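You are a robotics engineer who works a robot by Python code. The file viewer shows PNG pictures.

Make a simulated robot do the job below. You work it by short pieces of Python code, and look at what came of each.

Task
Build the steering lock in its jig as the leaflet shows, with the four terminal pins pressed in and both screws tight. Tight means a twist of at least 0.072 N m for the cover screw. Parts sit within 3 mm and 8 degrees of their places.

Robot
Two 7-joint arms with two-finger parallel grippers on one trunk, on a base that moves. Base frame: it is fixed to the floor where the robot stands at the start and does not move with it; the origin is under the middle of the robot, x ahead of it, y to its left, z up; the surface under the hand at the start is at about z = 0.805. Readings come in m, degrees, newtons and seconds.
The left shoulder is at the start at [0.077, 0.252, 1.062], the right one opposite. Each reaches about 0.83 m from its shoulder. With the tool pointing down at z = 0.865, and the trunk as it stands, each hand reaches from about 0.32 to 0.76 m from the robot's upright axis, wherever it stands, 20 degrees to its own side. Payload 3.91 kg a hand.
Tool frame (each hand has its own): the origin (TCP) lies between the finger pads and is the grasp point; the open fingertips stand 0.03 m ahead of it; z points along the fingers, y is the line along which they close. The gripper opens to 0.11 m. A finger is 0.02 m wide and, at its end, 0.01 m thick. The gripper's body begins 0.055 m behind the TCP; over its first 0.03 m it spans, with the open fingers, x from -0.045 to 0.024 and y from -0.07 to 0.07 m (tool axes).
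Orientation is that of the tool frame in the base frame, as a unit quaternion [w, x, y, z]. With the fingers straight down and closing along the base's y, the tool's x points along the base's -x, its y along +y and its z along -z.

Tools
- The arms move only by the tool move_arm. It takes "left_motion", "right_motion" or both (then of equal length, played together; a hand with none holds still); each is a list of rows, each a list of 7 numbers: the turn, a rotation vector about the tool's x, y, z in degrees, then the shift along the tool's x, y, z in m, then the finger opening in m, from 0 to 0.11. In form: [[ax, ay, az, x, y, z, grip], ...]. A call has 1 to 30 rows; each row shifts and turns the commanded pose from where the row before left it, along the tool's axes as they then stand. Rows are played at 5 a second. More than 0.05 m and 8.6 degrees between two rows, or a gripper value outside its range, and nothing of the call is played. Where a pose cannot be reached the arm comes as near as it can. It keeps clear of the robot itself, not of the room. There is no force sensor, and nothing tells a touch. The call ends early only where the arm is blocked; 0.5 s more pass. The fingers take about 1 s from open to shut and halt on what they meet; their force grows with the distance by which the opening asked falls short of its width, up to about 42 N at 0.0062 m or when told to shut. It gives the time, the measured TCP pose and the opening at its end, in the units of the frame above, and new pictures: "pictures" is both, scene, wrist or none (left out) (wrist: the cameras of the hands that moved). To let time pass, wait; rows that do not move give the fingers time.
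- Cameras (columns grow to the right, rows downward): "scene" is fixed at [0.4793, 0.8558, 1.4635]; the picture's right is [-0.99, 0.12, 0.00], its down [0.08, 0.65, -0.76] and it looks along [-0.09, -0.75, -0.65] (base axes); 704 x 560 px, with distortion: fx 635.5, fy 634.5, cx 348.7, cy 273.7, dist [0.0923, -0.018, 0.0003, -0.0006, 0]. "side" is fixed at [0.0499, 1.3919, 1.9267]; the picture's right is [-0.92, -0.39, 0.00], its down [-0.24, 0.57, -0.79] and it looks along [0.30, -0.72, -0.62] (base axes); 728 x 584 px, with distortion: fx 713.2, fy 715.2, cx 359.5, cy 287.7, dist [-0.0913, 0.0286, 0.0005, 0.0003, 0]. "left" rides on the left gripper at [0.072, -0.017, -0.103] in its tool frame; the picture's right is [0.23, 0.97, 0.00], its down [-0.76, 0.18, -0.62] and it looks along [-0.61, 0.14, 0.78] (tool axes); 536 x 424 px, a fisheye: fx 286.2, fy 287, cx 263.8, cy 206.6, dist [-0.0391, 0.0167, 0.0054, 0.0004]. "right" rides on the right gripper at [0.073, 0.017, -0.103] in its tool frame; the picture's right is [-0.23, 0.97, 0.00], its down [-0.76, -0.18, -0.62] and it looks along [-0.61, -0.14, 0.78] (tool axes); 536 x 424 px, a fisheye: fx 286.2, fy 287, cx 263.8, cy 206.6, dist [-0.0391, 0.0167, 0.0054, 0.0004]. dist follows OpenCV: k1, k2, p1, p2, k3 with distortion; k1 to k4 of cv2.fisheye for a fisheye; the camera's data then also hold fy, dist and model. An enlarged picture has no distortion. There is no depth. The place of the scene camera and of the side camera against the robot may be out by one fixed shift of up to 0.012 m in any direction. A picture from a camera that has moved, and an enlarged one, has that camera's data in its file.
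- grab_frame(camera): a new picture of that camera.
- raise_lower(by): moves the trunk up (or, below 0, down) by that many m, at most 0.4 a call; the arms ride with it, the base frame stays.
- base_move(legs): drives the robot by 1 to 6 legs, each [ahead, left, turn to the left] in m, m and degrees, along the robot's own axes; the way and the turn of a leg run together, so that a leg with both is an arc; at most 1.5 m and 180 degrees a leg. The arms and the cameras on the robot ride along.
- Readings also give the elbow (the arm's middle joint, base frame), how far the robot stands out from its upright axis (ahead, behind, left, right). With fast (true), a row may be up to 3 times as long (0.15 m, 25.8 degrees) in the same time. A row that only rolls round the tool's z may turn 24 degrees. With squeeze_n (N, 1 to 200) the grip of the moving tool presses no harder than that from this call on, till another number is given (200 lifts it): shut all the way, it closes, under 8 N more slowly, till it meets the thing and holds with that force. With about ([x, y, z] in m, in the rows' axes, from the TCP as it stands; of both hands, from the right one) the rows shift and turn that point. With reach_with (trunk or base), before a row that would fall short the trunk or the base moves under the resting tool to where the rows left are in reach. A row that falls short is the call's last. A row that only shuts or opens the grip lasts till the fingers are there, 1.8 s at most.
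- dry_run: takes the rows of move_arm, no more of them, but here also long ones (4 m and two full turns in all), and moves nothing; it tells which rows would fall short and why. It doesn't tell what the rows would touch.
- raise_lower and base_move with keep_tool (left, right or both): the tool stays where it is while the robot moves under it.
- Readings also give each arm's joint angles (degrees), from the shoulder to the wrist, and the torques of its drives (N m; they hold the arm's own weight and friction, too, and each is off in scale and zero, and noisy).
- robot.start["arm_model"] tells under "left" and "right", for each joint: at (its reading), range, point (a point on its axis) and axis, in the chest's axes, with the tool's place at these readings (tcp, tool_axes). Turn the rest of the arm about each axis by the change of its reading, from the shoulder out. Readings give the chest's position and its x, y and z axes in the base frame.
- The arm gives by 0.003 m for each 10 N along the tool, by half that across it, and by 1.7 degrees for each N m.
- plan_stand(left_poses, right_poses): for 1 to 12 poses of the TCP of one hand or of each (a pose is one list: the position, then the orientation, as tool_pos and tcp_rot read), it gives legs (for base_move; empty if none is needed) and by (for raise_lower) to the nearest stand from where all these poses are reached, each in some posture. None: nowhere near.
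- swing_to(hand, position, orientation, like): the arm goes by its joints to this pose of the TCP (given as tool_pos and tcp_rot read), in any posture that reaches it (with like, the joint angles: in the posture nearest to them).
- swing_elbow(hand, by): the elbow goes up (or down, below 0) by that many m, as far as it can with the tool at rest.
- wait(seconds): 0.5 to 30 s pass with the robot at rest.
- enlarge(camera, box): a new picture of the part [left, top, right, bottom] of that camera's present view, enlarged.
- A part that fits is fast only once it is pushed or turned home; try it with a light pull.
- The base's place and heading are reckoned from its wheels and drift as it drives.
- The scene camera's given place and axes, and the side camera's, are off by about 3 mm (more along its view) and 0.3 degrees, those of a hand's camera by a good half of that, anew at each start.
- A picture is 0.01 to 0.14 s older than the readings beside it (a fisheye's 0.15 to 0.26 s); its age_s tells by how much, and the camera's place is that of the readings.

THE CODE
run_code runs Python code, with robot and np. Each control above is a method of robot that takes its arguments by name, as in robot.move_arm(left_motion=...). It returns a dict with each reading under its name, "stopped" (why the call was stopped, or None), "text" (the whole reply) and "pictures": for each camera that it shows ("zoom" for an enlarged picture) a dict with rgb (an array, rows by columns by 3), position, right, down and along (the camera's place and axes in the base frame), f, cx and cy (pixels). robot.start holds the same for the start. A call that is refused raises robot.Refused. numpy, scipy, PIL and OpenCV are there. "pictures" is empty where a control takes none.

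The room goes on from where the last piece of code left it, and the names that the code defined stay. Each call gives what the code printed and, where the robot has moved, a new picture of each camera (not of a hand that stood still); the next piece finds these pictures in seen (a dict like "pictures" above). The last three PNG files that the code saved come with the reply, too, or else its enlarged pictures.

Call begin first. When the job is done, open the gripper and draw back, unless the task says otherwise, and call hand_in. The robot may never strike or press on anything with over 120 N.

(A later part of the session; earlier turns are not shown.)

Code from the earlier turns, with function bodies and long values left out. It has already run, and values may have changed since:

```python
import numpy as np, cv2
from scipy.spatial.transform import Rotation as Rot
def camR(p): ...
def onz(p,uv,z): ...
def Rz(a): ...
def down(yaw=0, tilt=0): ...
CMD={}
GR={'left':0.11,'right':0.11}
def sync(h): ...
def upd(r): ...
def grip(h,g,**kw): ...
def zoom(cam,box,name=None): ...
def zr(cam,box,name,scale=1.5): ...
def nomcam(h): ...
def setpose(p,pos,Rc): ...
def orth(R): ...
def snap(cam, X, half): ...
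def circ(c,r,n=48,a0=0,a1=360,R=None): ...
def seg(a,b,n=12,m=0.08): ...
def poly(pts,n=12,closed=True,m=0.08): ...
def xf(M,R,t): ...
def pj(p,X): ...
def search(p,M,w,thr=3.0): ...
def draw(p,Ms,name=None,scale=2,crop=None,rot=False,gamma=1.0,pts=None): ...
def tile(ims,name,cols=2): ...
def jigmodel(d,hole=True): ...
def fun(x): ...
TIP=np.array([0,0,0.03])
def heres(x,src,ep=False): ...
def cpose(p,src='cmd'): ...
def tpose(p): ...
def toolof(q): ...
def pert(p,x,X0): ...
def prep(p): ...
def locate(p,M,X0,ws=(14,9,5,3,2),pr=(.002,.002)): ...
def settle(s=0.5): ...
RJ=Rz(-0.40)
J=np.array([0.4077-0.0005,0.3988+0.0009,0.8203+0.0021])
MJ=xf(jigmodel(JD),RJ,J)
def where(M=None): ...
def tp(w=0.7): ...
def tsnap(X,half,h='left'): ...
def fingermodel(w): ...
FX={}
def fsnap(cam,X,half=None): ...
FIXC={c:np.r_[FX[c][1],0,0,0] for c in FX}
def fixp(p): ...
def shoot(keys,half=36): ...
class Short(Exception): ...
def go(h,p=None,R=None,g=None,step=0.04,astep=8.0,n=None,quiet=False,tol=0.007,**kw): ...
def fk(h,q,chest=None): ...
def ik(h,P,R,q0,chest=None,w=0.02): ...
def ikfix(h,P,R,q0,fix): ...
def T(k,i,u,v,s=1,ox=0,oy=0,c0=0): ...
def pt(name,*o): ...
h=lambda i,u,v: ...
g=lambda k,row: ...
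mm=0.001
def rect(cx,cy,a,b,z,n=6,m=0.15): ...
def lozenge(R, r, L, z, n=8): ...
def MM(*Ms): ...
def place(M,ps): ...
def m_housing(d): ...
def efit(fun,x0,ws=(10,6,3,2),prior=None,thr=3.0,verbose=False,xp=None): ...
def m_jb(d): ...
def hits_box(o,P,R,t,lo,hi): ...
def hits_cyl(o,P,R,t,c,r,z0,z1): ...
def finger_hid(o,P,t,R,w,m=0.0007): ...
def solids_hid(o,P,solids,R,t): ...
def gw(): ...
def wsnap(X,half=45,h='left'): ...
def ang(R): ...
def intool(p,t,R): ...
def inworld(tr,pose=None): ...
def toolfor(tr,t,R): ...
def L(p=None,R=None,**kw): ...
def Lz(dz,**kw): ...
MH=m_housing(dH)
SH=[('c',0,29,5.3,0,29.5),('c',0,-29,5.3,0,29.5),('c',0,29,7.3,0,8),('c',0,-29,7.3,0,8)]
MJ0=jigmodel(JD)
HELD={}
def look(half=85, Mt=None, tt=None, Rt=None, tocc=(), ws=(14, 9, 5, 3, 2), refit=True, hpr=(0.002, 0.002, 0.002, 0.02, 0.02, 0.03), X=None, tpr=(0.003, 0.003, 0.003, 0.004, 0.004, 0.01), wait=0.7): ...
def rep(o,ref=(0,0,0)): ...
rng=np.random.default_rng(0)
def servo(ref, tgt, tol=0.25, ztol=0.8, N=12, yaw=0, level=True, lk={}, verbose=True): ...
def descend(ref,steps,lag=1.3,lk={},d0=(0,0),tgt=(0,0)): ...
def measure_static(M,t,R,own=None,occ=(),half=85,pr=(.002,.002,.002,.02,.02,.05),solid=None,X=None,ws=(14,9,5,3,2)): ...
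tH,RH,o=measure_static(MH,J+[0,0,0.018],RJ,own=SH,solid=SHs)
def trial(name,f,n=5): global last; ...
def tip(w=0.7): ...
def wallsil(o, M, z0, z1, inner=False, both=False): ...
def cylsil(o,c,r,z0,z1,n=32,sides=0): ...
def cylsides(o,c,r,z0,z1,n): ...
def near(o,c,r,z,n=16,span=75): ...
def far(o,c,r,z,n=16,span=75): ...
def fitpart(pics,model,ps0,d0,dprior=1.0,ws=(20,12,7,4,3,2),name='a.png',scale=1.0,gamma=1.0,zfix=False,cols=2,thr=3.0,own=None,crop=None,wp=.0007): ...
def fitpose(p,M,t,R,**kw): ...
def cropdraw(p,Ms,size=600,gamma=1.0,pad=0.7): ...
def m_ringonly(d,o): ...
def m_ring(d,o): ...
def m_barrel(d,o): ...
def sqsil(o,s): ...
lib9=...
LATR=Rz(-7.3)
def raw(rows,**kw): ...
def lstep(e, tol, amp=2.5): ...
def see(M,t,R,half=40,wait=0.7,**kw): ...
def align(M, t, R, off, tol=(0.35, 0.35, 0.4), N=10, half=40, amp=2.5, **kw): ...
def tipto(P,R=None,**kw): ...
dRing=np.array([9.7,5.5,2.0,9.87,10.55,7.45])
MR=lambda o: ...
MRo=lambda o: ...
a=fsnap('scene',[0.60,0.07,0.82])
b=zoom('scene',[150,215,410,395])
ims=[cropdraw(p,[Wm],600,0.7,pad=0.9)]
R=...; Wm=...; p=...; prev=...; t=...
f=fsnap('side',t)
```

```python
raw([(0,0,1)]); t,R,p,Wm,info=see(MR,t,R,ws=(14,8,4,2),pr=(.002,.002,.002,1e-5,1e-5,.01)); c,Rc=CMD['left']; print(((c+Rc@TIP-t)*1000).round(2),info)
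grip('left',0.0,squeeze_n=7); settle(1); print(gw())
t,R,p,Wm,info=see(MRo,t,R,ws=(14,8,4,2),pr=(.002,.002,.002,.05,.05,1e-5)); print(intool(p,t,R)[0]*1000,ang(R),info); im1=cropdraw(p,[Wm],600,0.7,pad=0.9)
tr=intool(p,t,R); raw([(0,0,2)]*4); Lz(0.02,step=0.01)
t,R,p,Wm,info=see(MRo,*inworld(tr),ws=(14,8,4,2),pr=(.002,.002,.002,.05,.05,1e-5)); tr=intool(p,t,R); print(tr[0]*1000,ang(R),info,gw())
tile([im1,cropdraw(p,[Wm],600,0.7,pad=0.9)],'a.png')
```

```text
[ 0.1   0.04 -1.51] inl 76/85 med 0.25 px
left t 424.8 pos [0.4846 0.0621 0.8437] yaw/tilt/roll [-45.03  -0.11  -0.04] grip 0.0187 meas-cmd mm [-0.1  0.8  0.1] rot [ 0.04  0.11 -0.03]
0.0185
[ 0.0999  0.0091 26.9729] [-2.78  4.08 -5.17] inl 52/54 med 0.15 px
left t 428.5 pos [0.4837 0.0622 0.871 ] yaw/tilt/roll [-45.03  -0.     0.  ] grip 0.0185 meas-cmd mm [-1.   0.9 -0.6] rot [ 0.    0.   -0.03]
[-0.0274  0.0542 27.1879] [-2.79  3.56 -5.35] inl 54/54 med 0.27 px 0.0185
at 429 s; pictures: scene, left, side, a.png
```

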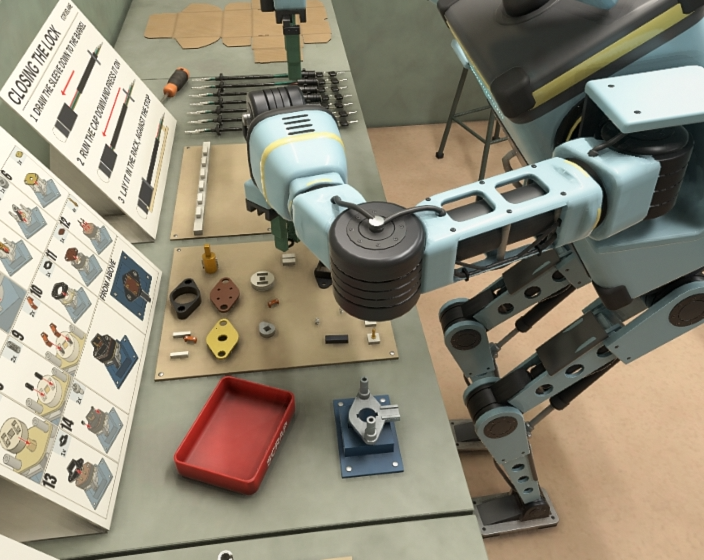

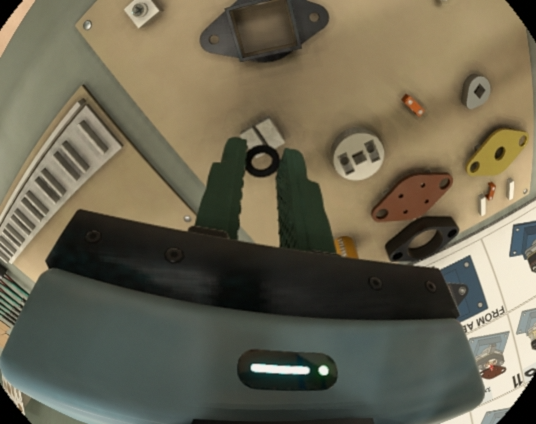

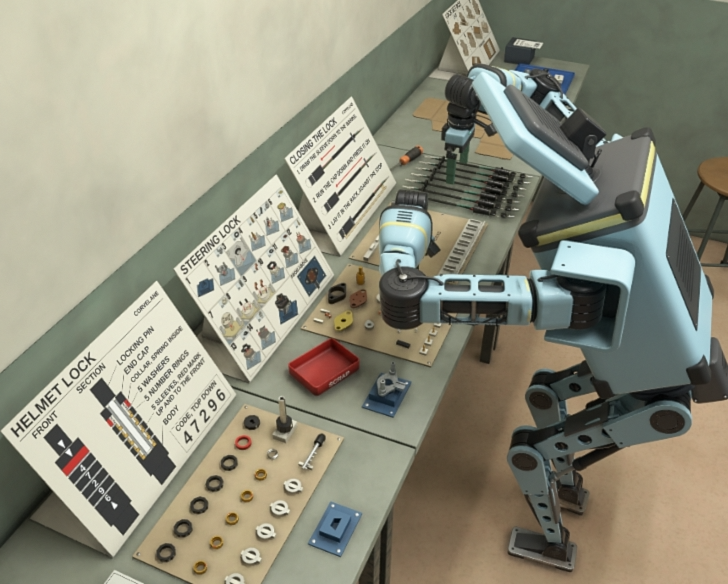

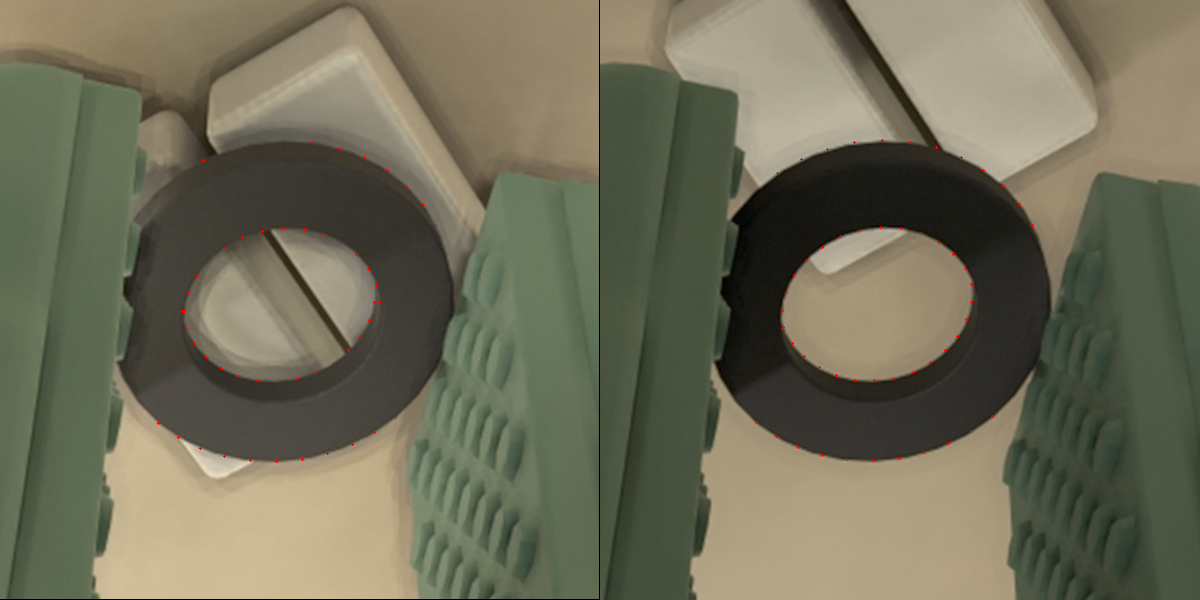

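```python
lib10=r'''
TGT={}
def look(half=85,wait=0.7,refit=True,ws=(16,10,6,3,2),X=None,hhalf=None,**kw):
    if wait: settle(wait)
    tt,Rt=TGT['t'],TGT['R']; occ=list(TGT.get('occ',[])); Ws=[]; i1=''
    p=wsnap(X if X is not None else TGT.get('X',tt),half); ph=p
    if HELD:
        t,R=inworld(HELD['tr'])
        if refit:
            if HELD.get('half'): ph=wsnap(t+R@np.array(HELD.get('c',(0,0,0)))*mm,HELD['half'])
            t,R,W1,i1=fitpose(ph,HELD['M'],t,R,own=HELD.get('own'),pr=HELD.get('pr',(.002,.002,.002,.02,.02,.03)),ws=HELD.get('ws',(8,5,3,2)),occ=HELD.get('occ',()),thr=HELD.get('thr',3.0)); HELD['tr']=intool(p,t,R)
        else:
            M=HELD['M']; W1=xf(M(R.T@(p['position']-t)*1000) if callable(M) else M,R,t)
        occ.append((HELD['solid'],t,R)); Ws.append(W1)
    tj,Rj,W2,i2=fitpose(p,TGT['M'],tt,Rt,occ=occ,own=TGT.get('own'),pr=(.003,.003,.003,.004,.004,.01),ws=ws); Ws.append(W2)
    a,b=map(int,i2.split()[1].split('/'))
    if a<0.7*b:
        tj,Rj,W2,i2=fitpose(p,TGT['M'],tt,Rt,occ=occ,own=TGT.get('own'),pr=(.003,.003,.002,.002,.002,.01),ws=(30,24,16,10,6,3,2)); Ws[-1]=W2
        a,b=map(int,i2.split()[1].split('/'))
        if a<0.6*b: draw(p,Ws,'fail.png',1.6); raise Short('bad fit '+i2)
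    Rw=Rt@Rj.T; tw=tt-Rw@tj
    c,Rc=p['cmd']['left']; tool=(Rw@c+tw,Rw@Rc)
    tipe=tool[0]+tool[1]@TIP-c-Rc@TIP
    CMD['left']=(c+tipe,Rc)     # book-keeping only: moves are relative
    out=dict(p=p,ph=ph,W=Ws,tool=tool,info=(i1,i2),pt=setpose(p,Rw@p['position']+tw,Rw@camR(p)),pht=setpose(ph,Rw@ph['position']+tw,Rw@camR(ph)),tipe=tipe*1000)
    if HELD: out['part']=inworld(HELD['tr'],tool)
    return out
def inT(X): return TGT['R'].T@(np.array(X)-TGT['t'])*1000
def refpos(o,ref): t,R=o['part']; return inT(t+R@(np.array(ref)*mm))
def rep(o,ref=(0,0,0)):
    s='tip %s'%inT(o['tool'][0]+o['tool'][1]@TIP).round(2)
    if HELD: s='ref %s ypr %s | in tool %s | '%(refpos(o,ref).round(2),ang(TGT['R'].T@o['part'][1]),(HELD['tr'][0]*1000).round(2))+s
    print(s,o['info'])
def servo(ref,tgt,tol=(.2,.2,.6),N=14,yaw=0,level=True,rtol=0.45,amp=2.5,lk={},maxrot=10):
    for i in range(N):
        o=look(**lk); e=refpos(o,ref)-tgt; R=o['part'][1]
        if yaw is None:
            v=np.cross(R[:,2],TGT['R'][:,2]); rv=np.degrees(v)
        else: rv=np.degrees(Rot.from_matrix(TGT['R']@Rz(yaw)@R.T).as_rotvec())
        if not level: rv[:2]=0
        print(i,'err',e.round(2),'rot',(-rv).round(2),o['info'])
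        if np.abs(rv).max()>maxrot: raise Short('large turn')
        if np.abs(rv).max()>rtol and i<N-1:
            c,Rc=CMD['left']; dR=Rot.from_rotvec(np.radians(rv*(abs(rv)>rtol*0.7))).as_matrix()
            bc=c+Rc@(HELD['tr'][0]+HELD['tr'][1]@(np.array(ref)*mm))
            L(bc+dR@(c-bc)-TGT['R']@e*mm,dR@Rc,quiet=True,step=0.004,astep=3); continue
        if i==N-1:
            return o,bool((abs(LATR.T@TGT['R']@e)<=np.array(tol)).all())
        if lstep(TGT['R']@e,tol,amp): return o,True
def descend(ref,steps,lag=0.9,lk={},xy=None):
    o=look(**{**lk,'wait':0}); z0=refpos(o,ref)[2]; tot=0; rep(o,ref)
    for s in steps:
        k=int(np.ceil(s/2)); rows=[(0,0,-2)]*(s//2)+[(0,0,-1)]*(s%2)
        raw(rows); tot+=s; o=look(**lk); lg=refpos(o,ref)[2]-z0+tot
        print('lag %.2f'%lg,end=' '); rep(o,ref)
        if lg>lag: print('held up'); return o,False
        z0+=lg*0.5
    return o,True
def fingerpts(w):
    P=[]
    for s in(-1,1):
        for z in np.arange(30,-20,-1.):
            th=10+2*(30-z)/20 if z>10.5 else 17.5; xw=10 if z>10.5 else 11
            for x in np.linspace(-xw,xw,21):
                for y in(np.linspace(0,th,11) if (z in(30,10) or abs(x)==xw) else (0,th)): P.append((x,s*(w*500+y),z))
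    return np.array(P)
def sdist(P,so):
    if so[0]=='c':
        a=np.linalg.norm(P[:,:2]-so[1:3],axis=1)-so[3]; q=np.c_[a,np.maximum(so[4]-P[:,2],P[:,2]-so[5])]
    else: q=np.maximum(np.array(so[1])-P,P-np.array(so[2]))
    return np.linalg.norm(np.maximum(q,0),axis=1)+np.minimum(q.max(1),0)
def clearance(tool,w,solids,t=None,R=None):
    t=TGT['t'] if t is None else t; R=TGT['R'] if R is None else R
    P=((fingerpts(w)*mm)@tool[1].T+tool[0]-t)@R*1000
    return [round(float(sdist(P,s).min()),1) for s in solids]
'''
open('lib10.py','w').write(lib10); exec(lib10)
HSOL=[('c',0,29,5,0,30),('c',0,-29,5,0,30),('c',0,29,7,0,8),('c',0,-29,7,0,8),('b',(-38,5.5,0),(-16,9,3)),('b',(-38,-9,0),(-16,-5.5,3)),('b',(-22,-30,-5),(22,30,0))]
MJinH=lambda: xf(MJ0,RH.T@RJ,RH.T@(J-tH))
TGT.update(M=np.vstack([MH,MJinH()]),t=tH,R=RH,own=SH+[('c',0,0,17,-36,-1),('c',0,0,21.5,-5,-0.5),('b',(-37.5,-8.5,-5),(0,8.5,-0.5)),('b',(-14,-20,-5),(14,20,-0.5)),('c',0,29,8,-5,-0.5),('c',0,-29,8,-5,-0.5)],X=J+[0,0,0.015])
HELD.clear(); HELD.update(M=MRo,solid=[('c',0,0,10.5,-2.5,0.5)],tr=tr,pr=(.001,.001,.001,.05,.05,1e-5),half=36)
Lz(0.07); L([J[0],J[1],0.94],down(45))
# level the ring
c,Rc=CMD['left']; t,R=inworld(HELD['tr']); dRot=Rot.from_rotvec(np.cross(R[:,2],[0,0,1])).as_matrix(); Rn=dRot@Rc
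for zz in(3,4,5):
    tool=(tH+[0,0,(zz+2)*mm]-Rn@HELD['tr'][0],Rn); print(zz,clearance(tool,0.0185,HSOL),clearance(tool,0.023,HSOL))
L(tH+[0,0,0.040]-Rn@HELD['tr'][0],Rn,step=0.02)
o=look(); rep(o,(0,0,-2)); f=fsnap('scene',o['part'][0])
tile([draw(o['p'],o['W'],scale=1.3),cropdraw(o['ph'],o['W'][:1],700,0.7),cropdraw(f,[xf(MRo(o['part'][1].T@(f['position']-o['part'][0])*1000),o['part'][1],o['part'][0])],700,0.7,pad=1.3)],'a.png',3)
```

```text
left t 430.1 pos [0.485  0.0591 0.9392] yaw/tilt/roll [-45.03  -0.11  -0.04] grip 0.0185 meas-cmd mm [ 0.3 -2.2 -2.4] rot [ 0.04  0.11 -0.03]
left t 433.0 pos [0.4084 0.4009 0.9387] yaw/tilt/roll [45.18 -0.06  0.15] grip 0.0185 meas-cmd mm [ 1.2  1.2 -1.3] rot [0.06 0.15 0.18]
3 [4.3, 5.0, 3.7, 3.7, 1.0, 5.4, -0.1] [4.3, 5.0, 3.7, 3.6, 1.0, 6.6, -0.3]
4 [4.3, 5.0, 3.7, 3.7, 2.0, 5.6, 0.9] [4.3, 5.0, 3.7, 3.6, 2.0, 6.8, 0.6]
5 [4.3, 5.0, 3.7, 3.7, 3.0, 5.9, 1.9] [4.3, 5.0, 3.7, 3.6, 3.0, 7.1, 1.6]
left t 433.7 pos [0.4105 0.3978 0.9064] yaw/tilt/roll [45.17 -0.91  6.46] grip 0.0185 meas-cmd mm [ 1.2  0.4 -0.2] rot [0.13 0.05 0.11]
ref [ 0.65  1.73 39.08] ypr [87.97  0.48  0.22] | in tool [ 0.08  0.04 26.96] | tip [ 0.47  1.98 38.06] ('inl 53/54 med 0.14 px', 'inl 177/191 med 0.21 px')
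at 434 s; pictures: scene, left, side
```

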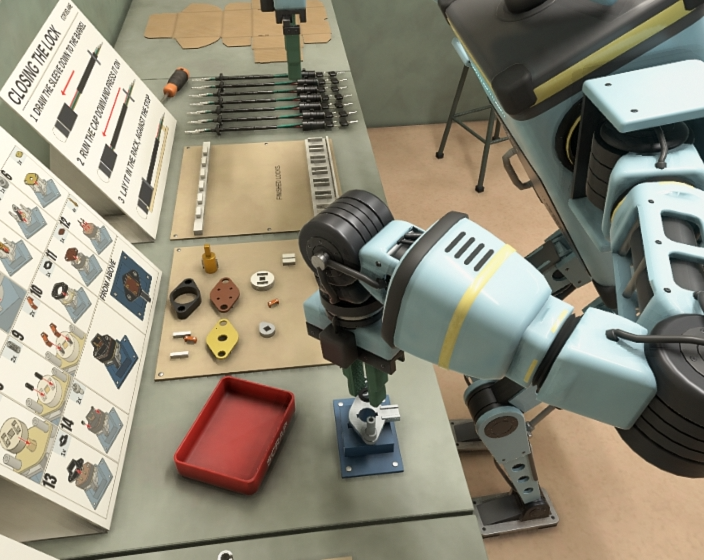

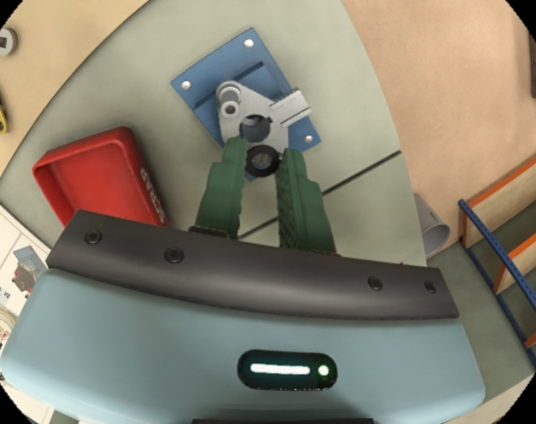

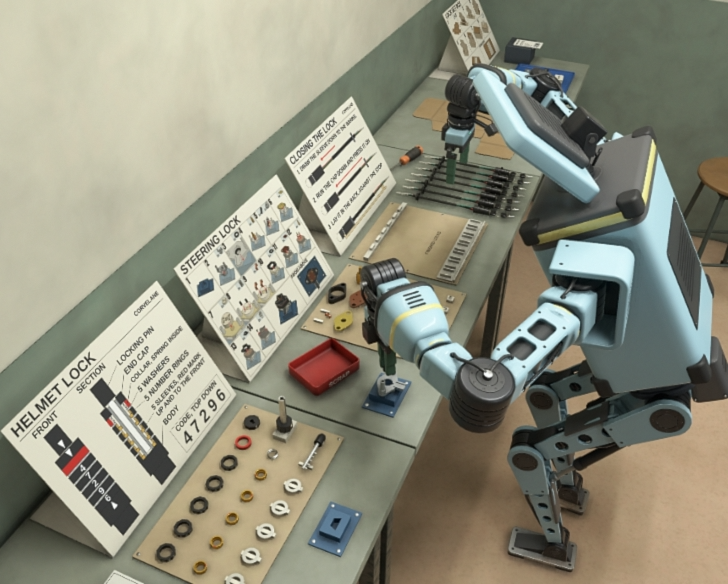

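View /workdir/runs/start0/a.png

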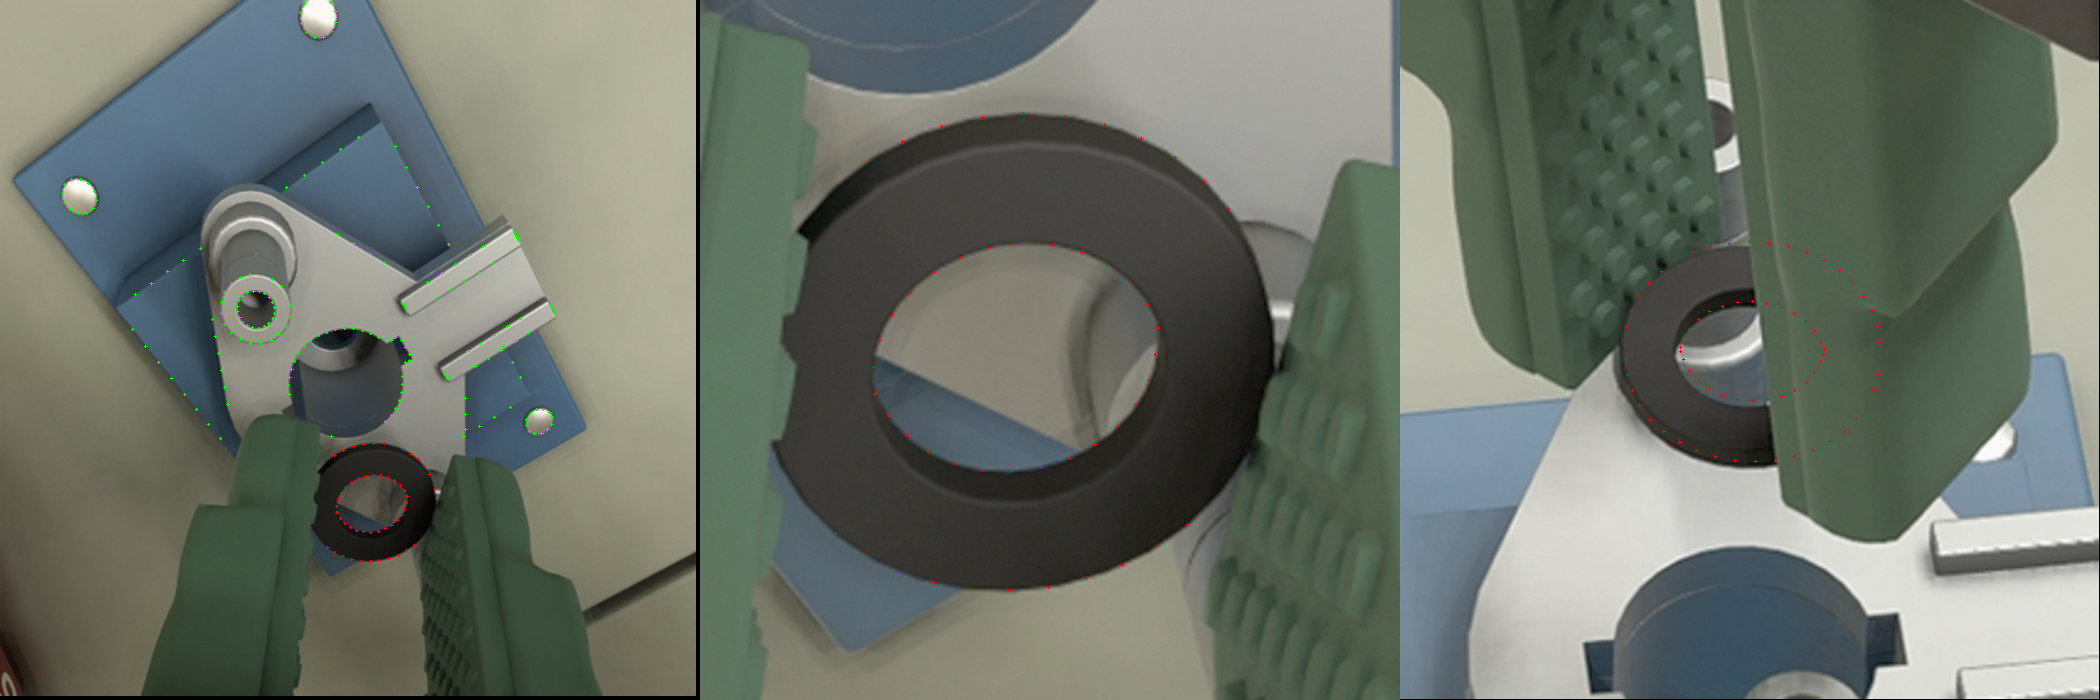

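```python
def rawp(p): return setpose(p,p['raw'][0],p['raw'][1])
def vismask(p,W,tool=None,w=None):
    hid=solids_hid(p['position'],W[:,:3],TGT['own'],TGT['R'],TGT['t'])
    if tool is not None: hid|=finger_hid(p['position'],W[:,:3],tool[0],tool[1],w,0.0015)
    return W[~hid]
Wf=vismask(f,xf(MH,RH,tH),o['tool'],gw())
p1=prep(rawp(FX['scene'][0])); p2=prep(rawp(f))
x,info=efit(lambda x:[(pert(p1,x,J),MJ),(pert(p2,x,J),Wf)],FIXC['scene'],ws=(6,4,3,2,2),prior=[.01]*3+[.006]*3); print(x*[1e3,1e3,1e3,57.3,57.3,57.3],info)
FIXC['scene']=x
def both(o,cam='scene',pr=(.001,.001,.001,.03,.03,1e-5),size=600,gamma=0.7,pad=1.0,ws=(5,3,2),occ=()):
    # held part from the hand camera and a fixed camera together
    t,R=o['part']; f=fsnap(cam,t); ps=[o['pht'],f]; Ms=[]
    for p in ps:
        M=HELD['M']; M=M(R.T@(p['position']-t)*1000) if callable(M) else M; W=xf(M,R,t)
        hid=finger_hid(p['position'],W[:,:3],*o['tool'],gw())|solids_hid(p['position'],W[:,:3],HELD.get('own') or [],R,t)|solids_hid(p['position'],W[:,:3],list(occ)+TGT['own'],TGT['R'],TGT['t'])
        Ms.append(M[~hid])
    g=lambda x:(t+x[:3],Rot.from_rotvec(x[3:]).as_matrix()@R)
    x,info=efit(lambda x:[(p,xf(M,g(x)[1],g(x)[0])) for p,M in zip(ps,Ms)],np.zeros(6),ws=ws,prior=pr)
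    print('two views: shift',(x[:3]*1000).round(2),'turn',np.degrees(x[3:]).round(2),info,[len(M) for M in Ms])
    t2,R2=g(x); ims=[cropdraw(p,[xf(M,R2,t2)] if len(M) else [xf(Ms[0],R2,t2)],size,gamma,pad) for p,M in zip(ps,Ms)]
    return t2,R2,ims
t2,R2,ims=both(o)
o,ok=servo((0,0,-2),(0,0,20),tol=(.6,.6,1.2),yaw=None,rtol=0.8)
o,ok=servo((0,0,-2),(0,0,5),tol=(.25,.25,.7),yaw=None,rtol=0.8,amp=2); print(ok,clearance(o['tool'],gw(),HSOL))
t2,R2,ims2=both(o); tile(ims+ims2,'a.png',2)
```

```text
[ 6.9156 -0.6502 -3.7501  0.056  -0.3191  0.3199] inl 269/293 med 0.25 px
two views: shift [ 0.06  0.17 -0.31] turn [ 0.19 -0.22  0.  ] inl 76/79 med 0.14 px [54, 25]
0 err [ 0.57  1.78 19.45] rot [-0.48  0.25 -0.  ] ('inl 53/54 med 0.13 px', 'inl 194/200 med 0.22 px')
1 err [-0.19 -1.46 -0.05] rot [-0.79  0.35 -0.  ] ('inl 53/54 med 0.12 px', 'inl 174/185 med 0.25 px')
2 err [-0.08 -0.45 -0.04] rot [-0.72  0.46 -0.  ] ('inl 53/54 med 0.13 px', 'inl 170/187 med 0.22 px')
0 err [-0.04 -0.44 14.97] rot [-0.71  0.44 -0.  ] ('inl 53/54 med 0.12 px', 'inl 171/187 med 0.23 px')
1 err [ 0.22 -0.47 -0.05] rot [-0.64  0.39 -0.  ] ('inl 53/54 med 0.13 px', 'inl 151/173 med 0.26 px')
2 err [-0.37  0.28  0.  ] rot [-0.67  0.36 -0.  ] ('inl 53/54 med 0.10 px', 'inl 151/172 med 0.27 px')
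3 err [-0.4   0.18 -0.89] rot [-0.72  0.46 -0.  ] ('inl 53/54 med 0.11 px', 'inl 149/174 med 0.23 px')
4 err [-0.39  0.19  0.13] rot [-0.67  0.39 -0.  ] ('inl 53/54 med 0.12 px', 'inl 151/174 med 0.25 px')
5 err [-0.15 -0.58  0.1 ] rot [-0.7   0.44 -0.  ] ('inl 53/54 med 0.11 px', 'inl 154/174 med 0.25 px')
6 err [-0.08  0.15  0.14] rot [-0.7   0.41 -0.  ] ('inl 53/54 med 0.10 px', 'inl 149/173 med 0.23 px')
True [4.0, 5.3, 3.5, 4.0, 2.8, 6.1, 1.5]
two views: shift [ 0.12  0.32 -0.6 ] turn [ 0.46 -0.32  0.  ] inl 76/77 med 0.21 px [54, 23]
at 448 s; pictures: scene, left, side, a.png
```

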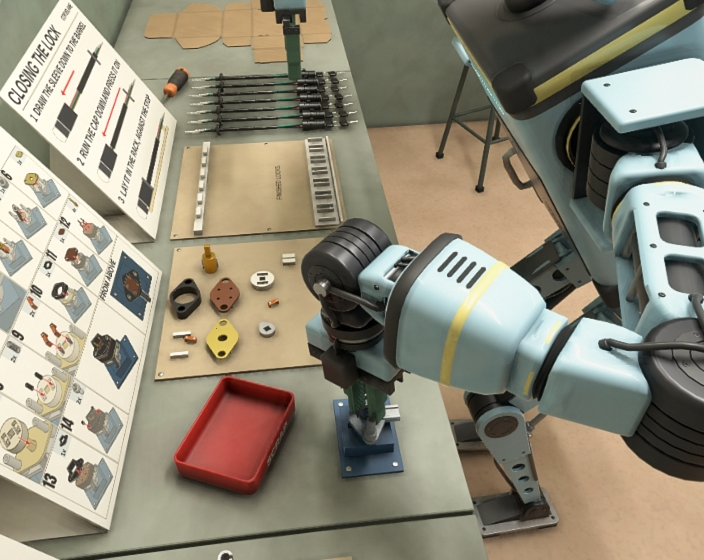

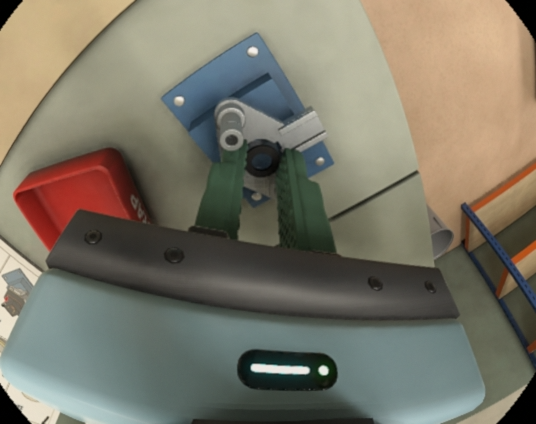

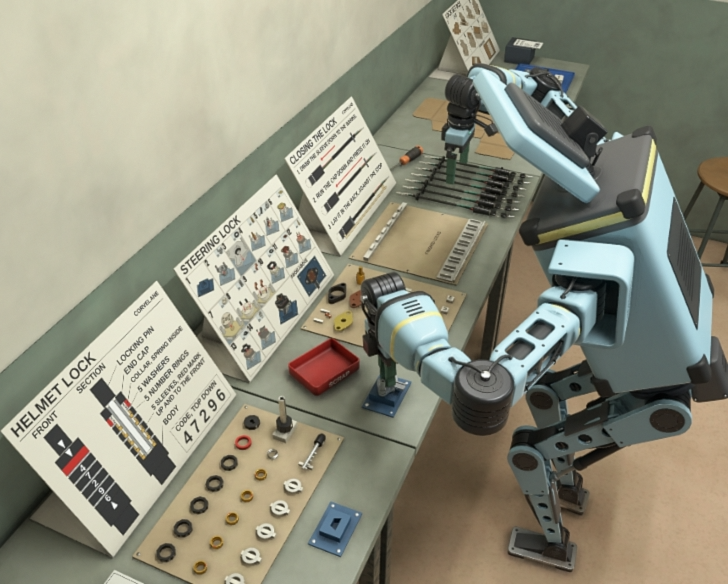

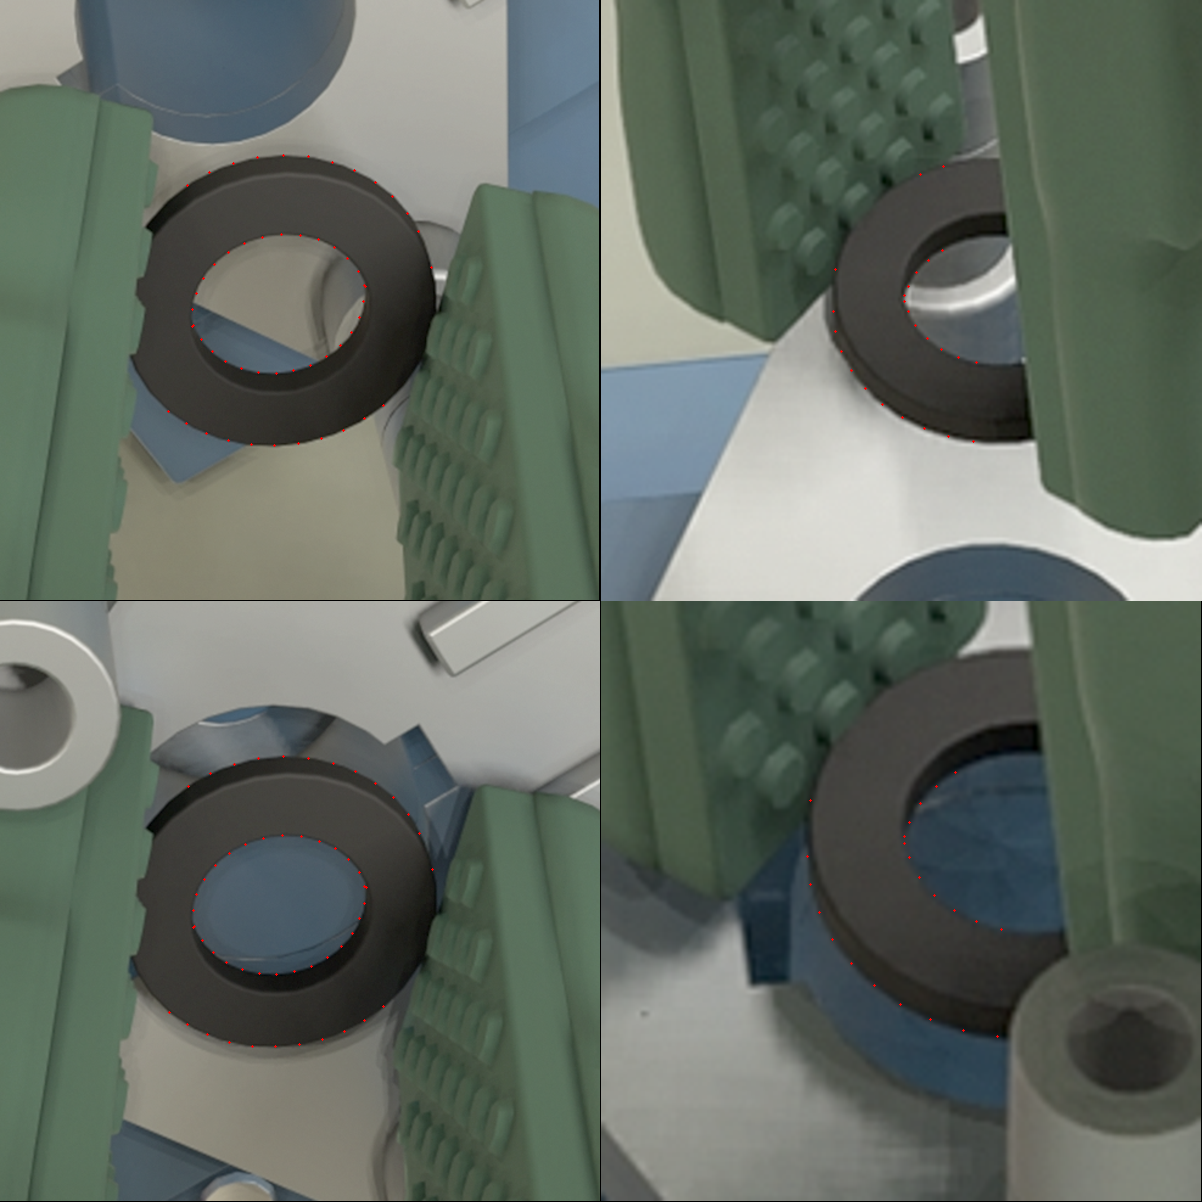

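```python
o,ok=servo((0,0,-2),(-0.08,-0.22,5),tol=(.22,.22,.6),yaw=None,rtol=1.2,amp=2); print(ok)
if ok:
    raw([(0,0,-1)]); o=look(); rep(o,(0,0,-2)); print(clearance(o['tool'],gw(),HSOL)); e=refpos(o,(0,0,-2))
    if np.hypot(e[0]+0.08,e[1]+0.22)<0.35:
        grip('left',0.0235); settle(1); HELD.clear()
        p=wsnap(tH,45); Lz(0.04,step=0.01); L([J[0]+0.06,J[1]+0.012,0.93],down(0),g=0.06); settle(0.7)
        p2=wsnap(tH-[0,0,0.02],36); tile([draw(p,[],scale=1.4,gamma=0.7),draw(p2,[],scale=1.4,gamma=0.6)],'a.png')
```

```text
0 err [-0.01  0.29  0.38] rot [-0.67  0.41 -0.  ] ('inl 53/54 med 0.10 px', 'inl 153/174 med 0.25 px')
1 err [0.06 0.08 0.18] rot [-0.67  0.43 -0.  ] ('inl 53/54 med 0.11 px', 'inl 152/173 med 0.23 px')
True
ref [-0.06 -0.19  4.24] ypr [87.95  0.73  0.45] | in tool [ 0.21  0.02 26.7 ] | tip [-0.2   0.19  2.96] ('inl 53/54 med 0.12 px', 'inl 148/172 med 0.23 px')
[4.2, 5.1, 3.7, 3.8, 1.8, 5.6, 0.6]
left t 452.9 pos [0.4088 0.3975 0.8711] yaw/tilt/roll [45.17 -0.91  6.46] grip 0.0233 meas-cmd mm [-0.6  0.  -1.2] rot [0.13 0.05 0.11]
left t 455.1 pos [0.4103 0.3953 0.9121] yaw/tilt/roll [45.27 -0.8   6.42] grip 0.0233 meas-cmd mm [ 0.9 -2.2 -0.2] rot [ 0.18 -0.06  0.21]
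left t 456.6 pos [0.4686 0.4109 0.9299] yaw/tilt/roll [-0.34 -0.12  0.23] grip 0.0601 meas-cmd mm [ 1.4 -0.8 -0.1] rot [ 0.23  0.11 -0.34]
at 457 s; pictures: scene, left, side, a.png
```

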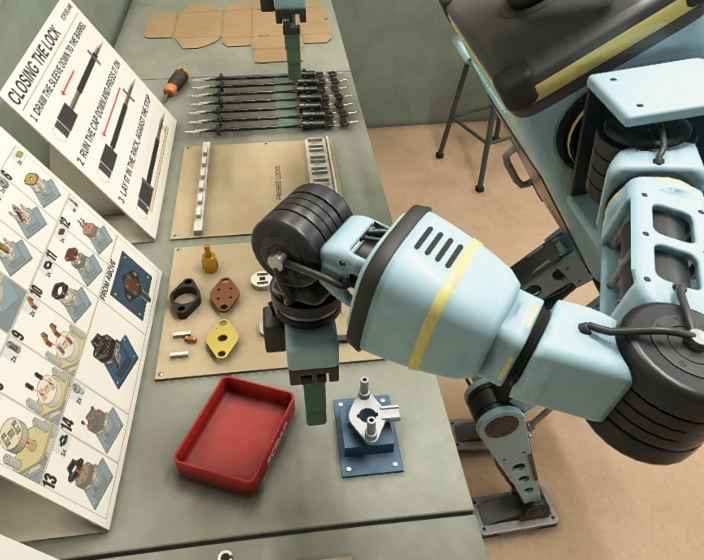

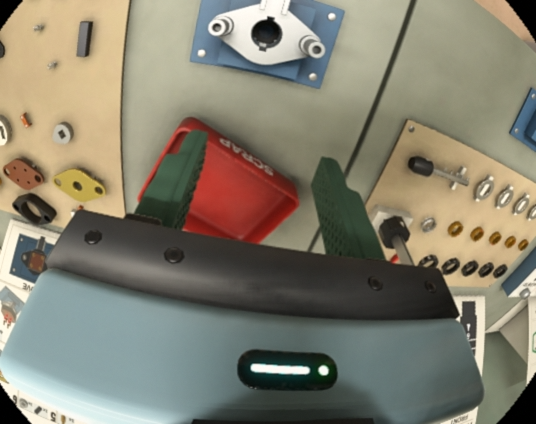

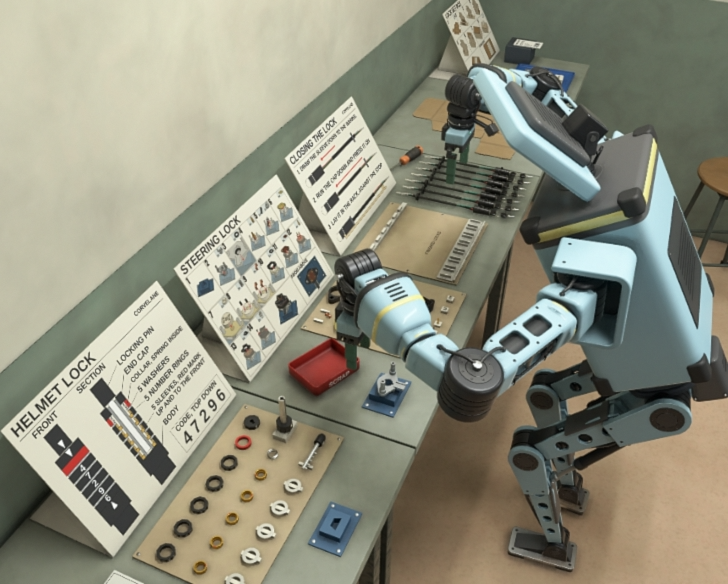

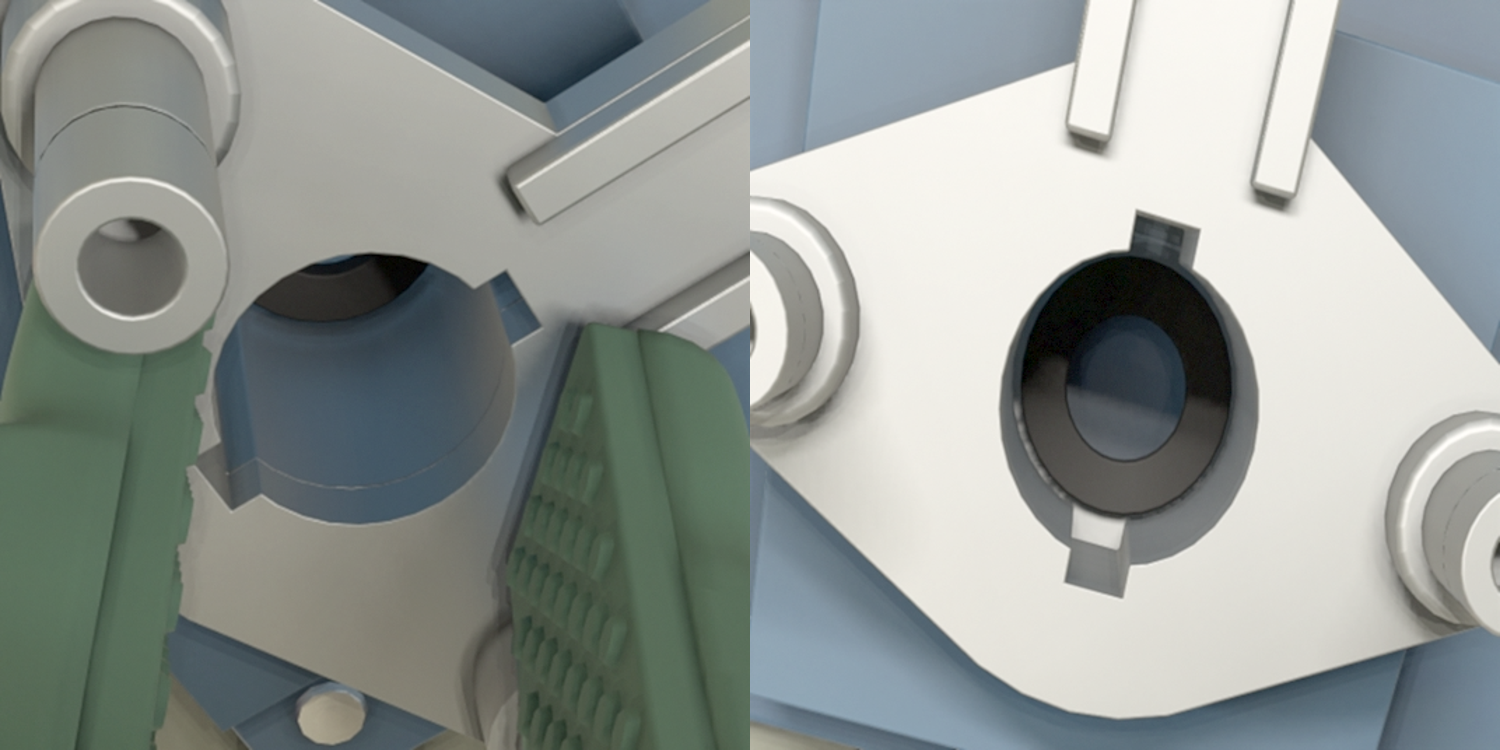

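```python
f=fsnap('scene',J+[0,0,0.02]); p2=prep(rawp(f)); Wf=vismask(f,xf(TGT['M'],RH,tH))
x,info=efit(lambda x:[(pert(p1,x,J),MJ),(pert(p2,x,J),Wf)],FIXC['scene'],ws=(4,3,2,2),prior=[.01]*3+[.006]*3); print(x*[1e3,1e3,1e3,57.3,57.3,57.3],info); FIXC['scene']=x
f=fsnap('scene',[0.60,0.07,0.82]); print(onz(f,[(412/1.2),(266/1.2)],0.835))
dBar=np.array([9.96,3.91,19.9,28.8]); MB=lambda o:m_barrel(dBar,o); OB=[('b',(-3.6,-3.6,0),(3.6,3.6,19)),('b',(-12.5,-2.3,-26),(12.5,2.3,-6))]
b0=onz(f,[(412/1.2),(266/1.2)],0.835)
L([0.50,0.30,0.95],down(0),g=0.04); tipto([b0[0],b0[1],0.885]); 
t,R,p,Wm,info=see(MB,b0,Rz(-4.7),half=50,own=OB,ws=(40,28,18,10,5,3,2),pr=(.004,.004,.0007,1e-5,1e-5,.15)); print(t,ang(R),info); draw(p,[Wm],'a.png',1.5);
```

```text
[ 7.1299  0.1582 -2.4926  0.3192  0.0377  0.2416] inl 346/453 med 0.48 px
[0.6069 0.0703 0.835 ]
left t 458.7 pos [0.5008 0.2984 0.9494] yaw/tilt/roll [-0.    0.11  0.11] grip 0.0411 meas-cmd mm [ 0.8 -1.6 -0.6] rot [ 0.11 -0.11  0.  ]
left t 460.7 pos [0.6059 0.0702 0.9137] yaw/tilt/roll [0.11 0.   0.11] grip 0.0404 meas-cmd mm [-1.  -0.1 -1.3] rot [0.11 0.   0.11]
[0.6076 0.0671 0.8341] [-4.47 -0.   -0.  ] inl 64/75 med 0.32 px
at 461 s; pictures: scene, left, side, a.png
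```

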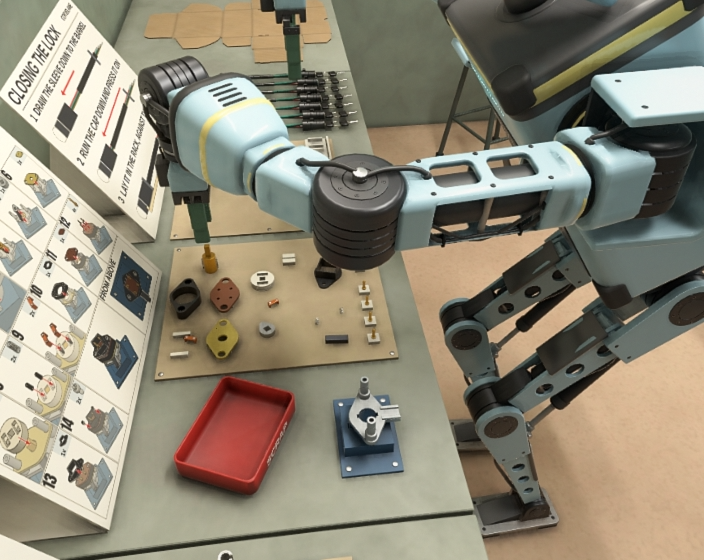

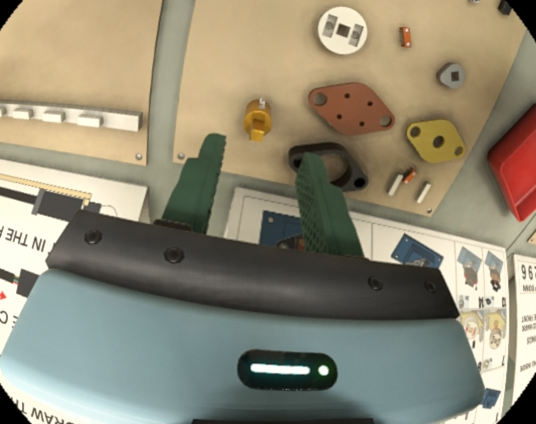

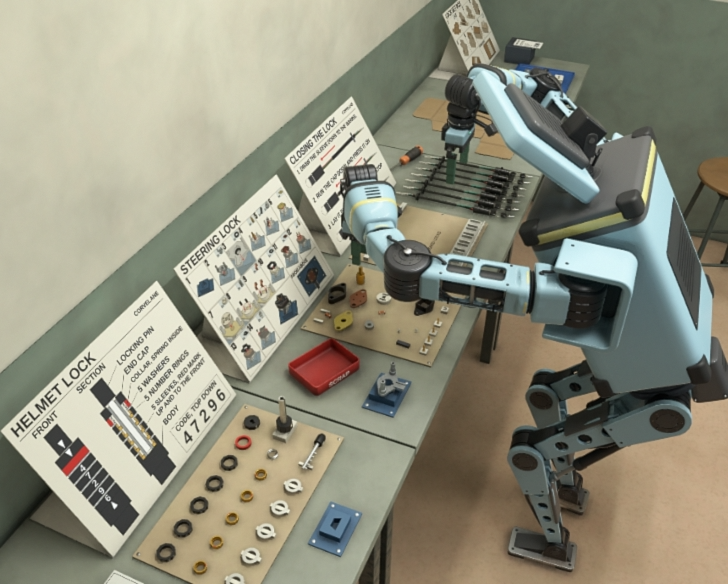

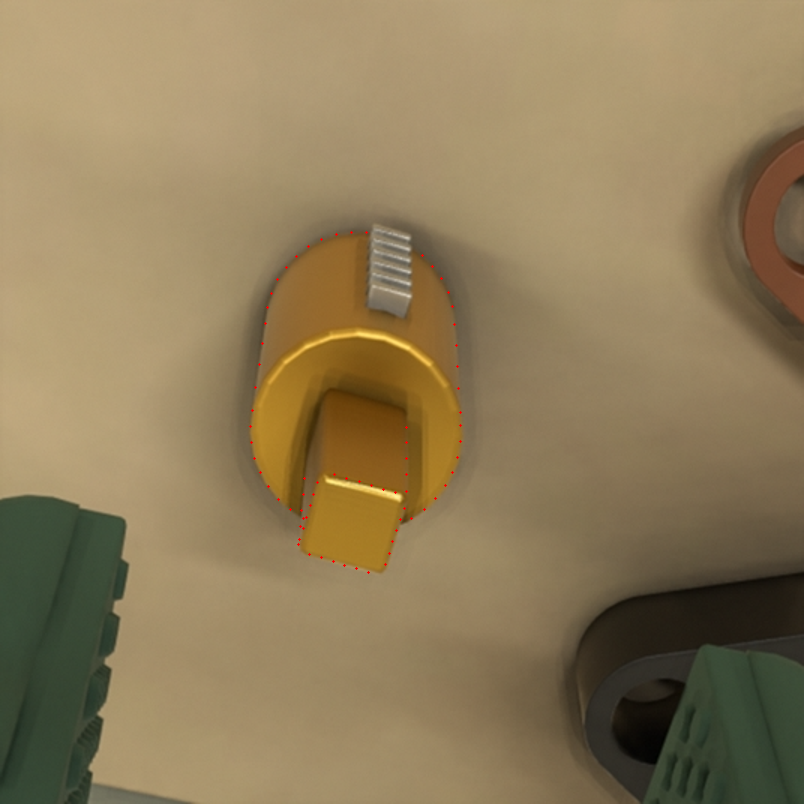

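```python
tipto(t+[0,0,0.026],down(-4.5),g=0.02,step=0.015)
KB=dict(own=OB,ws=(24,16,10,5,3,2),pr=(.002,.002,.001,1e-5,1e-5,.05))
t,R,p,Wm=align(MB,t,R,(0,0,25),tol=(.6,.6,1.5),half=50,**KB)
tipto(t+[0,0,0.008],step=0.006)
t,R,p,Wm=align(MB,t,R,(0,0,8),tol=(.5,.35,1.0),half=50,amp=2,**KB); im1=cropdraw(p,[Wm],700)
grip('left',0.0,squeeze_n=15); settle(0.7); print(gw())
t,R,p,Wm,info=see(MB,t,R,half=50,own=OB,ws=(10,5,3,2),pr=(.001,.001,.0005,.005,.005,.02)); tr=intool(p,t,R); print(tr[0]*1000,ang(R),info)
Lz(0.008,step=0.004); Lz(0.06,step=0.02)
t,R,p,Wm,info=see(MB,*inworld(tr),half=50,own=OB,ws=(10,5,3,2),pr=(.001,.001,.0005,.005,.005,.02)); tr=intool(p,t,R); print(tr[0]*1000,ang(R),info)
tile([im1,cropdraw(p,[Wm],700)],'a.png')
```

```text
left t 462.3 pos [0.6083 0.0667 0.8894] yaw/tilt/roll [-4.47 -0.    0.11] grip 0.0308 meas-cmd mm [ 0.7 -0.4 -0.7] rot [ 0.11 -0.    0.03]
0 err [ 0.47 -1.1   1.76] yaw -2.52 inl 59/73 med 0.32 px
1 err [-0.87 -0.31 -1.2 ] yaw -1.83 inl 55/71 med 0.36 px
2 err [ 0.1  -0.3  -1.11] yaw -3.33 inl 59/70 med 0.46 px
left t 467.2 pos [0.6078 0.0664 0.8725] yaw/tilt/roll [-4.59 -0.    0.11] grip 0.0196 meas-cmd mm [ 0.2 -1.9  0.3] rot [ 0.11 -0.   -0.09]
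0 err [ 0.39 -0.53  0.58] yaw -4.86 inl 57/67 med 0.52 px
1 err [-0.49  0.12  0.66] yaw -4.81 inl 56/67 med 0.49 px
2 err [ 0.81 -0.22  1.09] yaw -4.72 inl 55/67 med 0.54 px
3 err [-0.18 -0.05  0.06] yaw -4.71 inl 57/67 med 0.49 px
left t 473.1 pos [0.6084 0.0667 0.8719] yaw/tilt/roll [-4.59 -0.12  0.22] grip 0.0074 meas-cmd mm [ 1.5 -2.   0.7] rot [ 0.23  0.11 -0.09]
0.0071
[ 0.0802  0.1232 37.4464] [-3.15 -0.22 -0.24] inl 27/27 med 0.22 px
left t 475.2 pos [0.6081 0.0674 0.8788] yaw/tilt/roll [-4.59 -0.12  0.22] grip 0.0071 meas-cmd mm [ 1.2 -1.3 -0.4] rot [ 0.23  0.11 -0.09]
left t 476.2 pos [0.6078 0.0694 0.9377] yaw/tilt/roll [-4.59 -0.    0.11] grip 0.0071 meas-cmd mm [ 0.9  0.7 -1.5] rot [ 0.11 -0.   -0.09]
[-0.0582  0.1645 37.8359] [-2.08 -0.   -0.23] inl 22/26 med 0.21 px
at 477 s; pictures: scene, left, side, a.png
```

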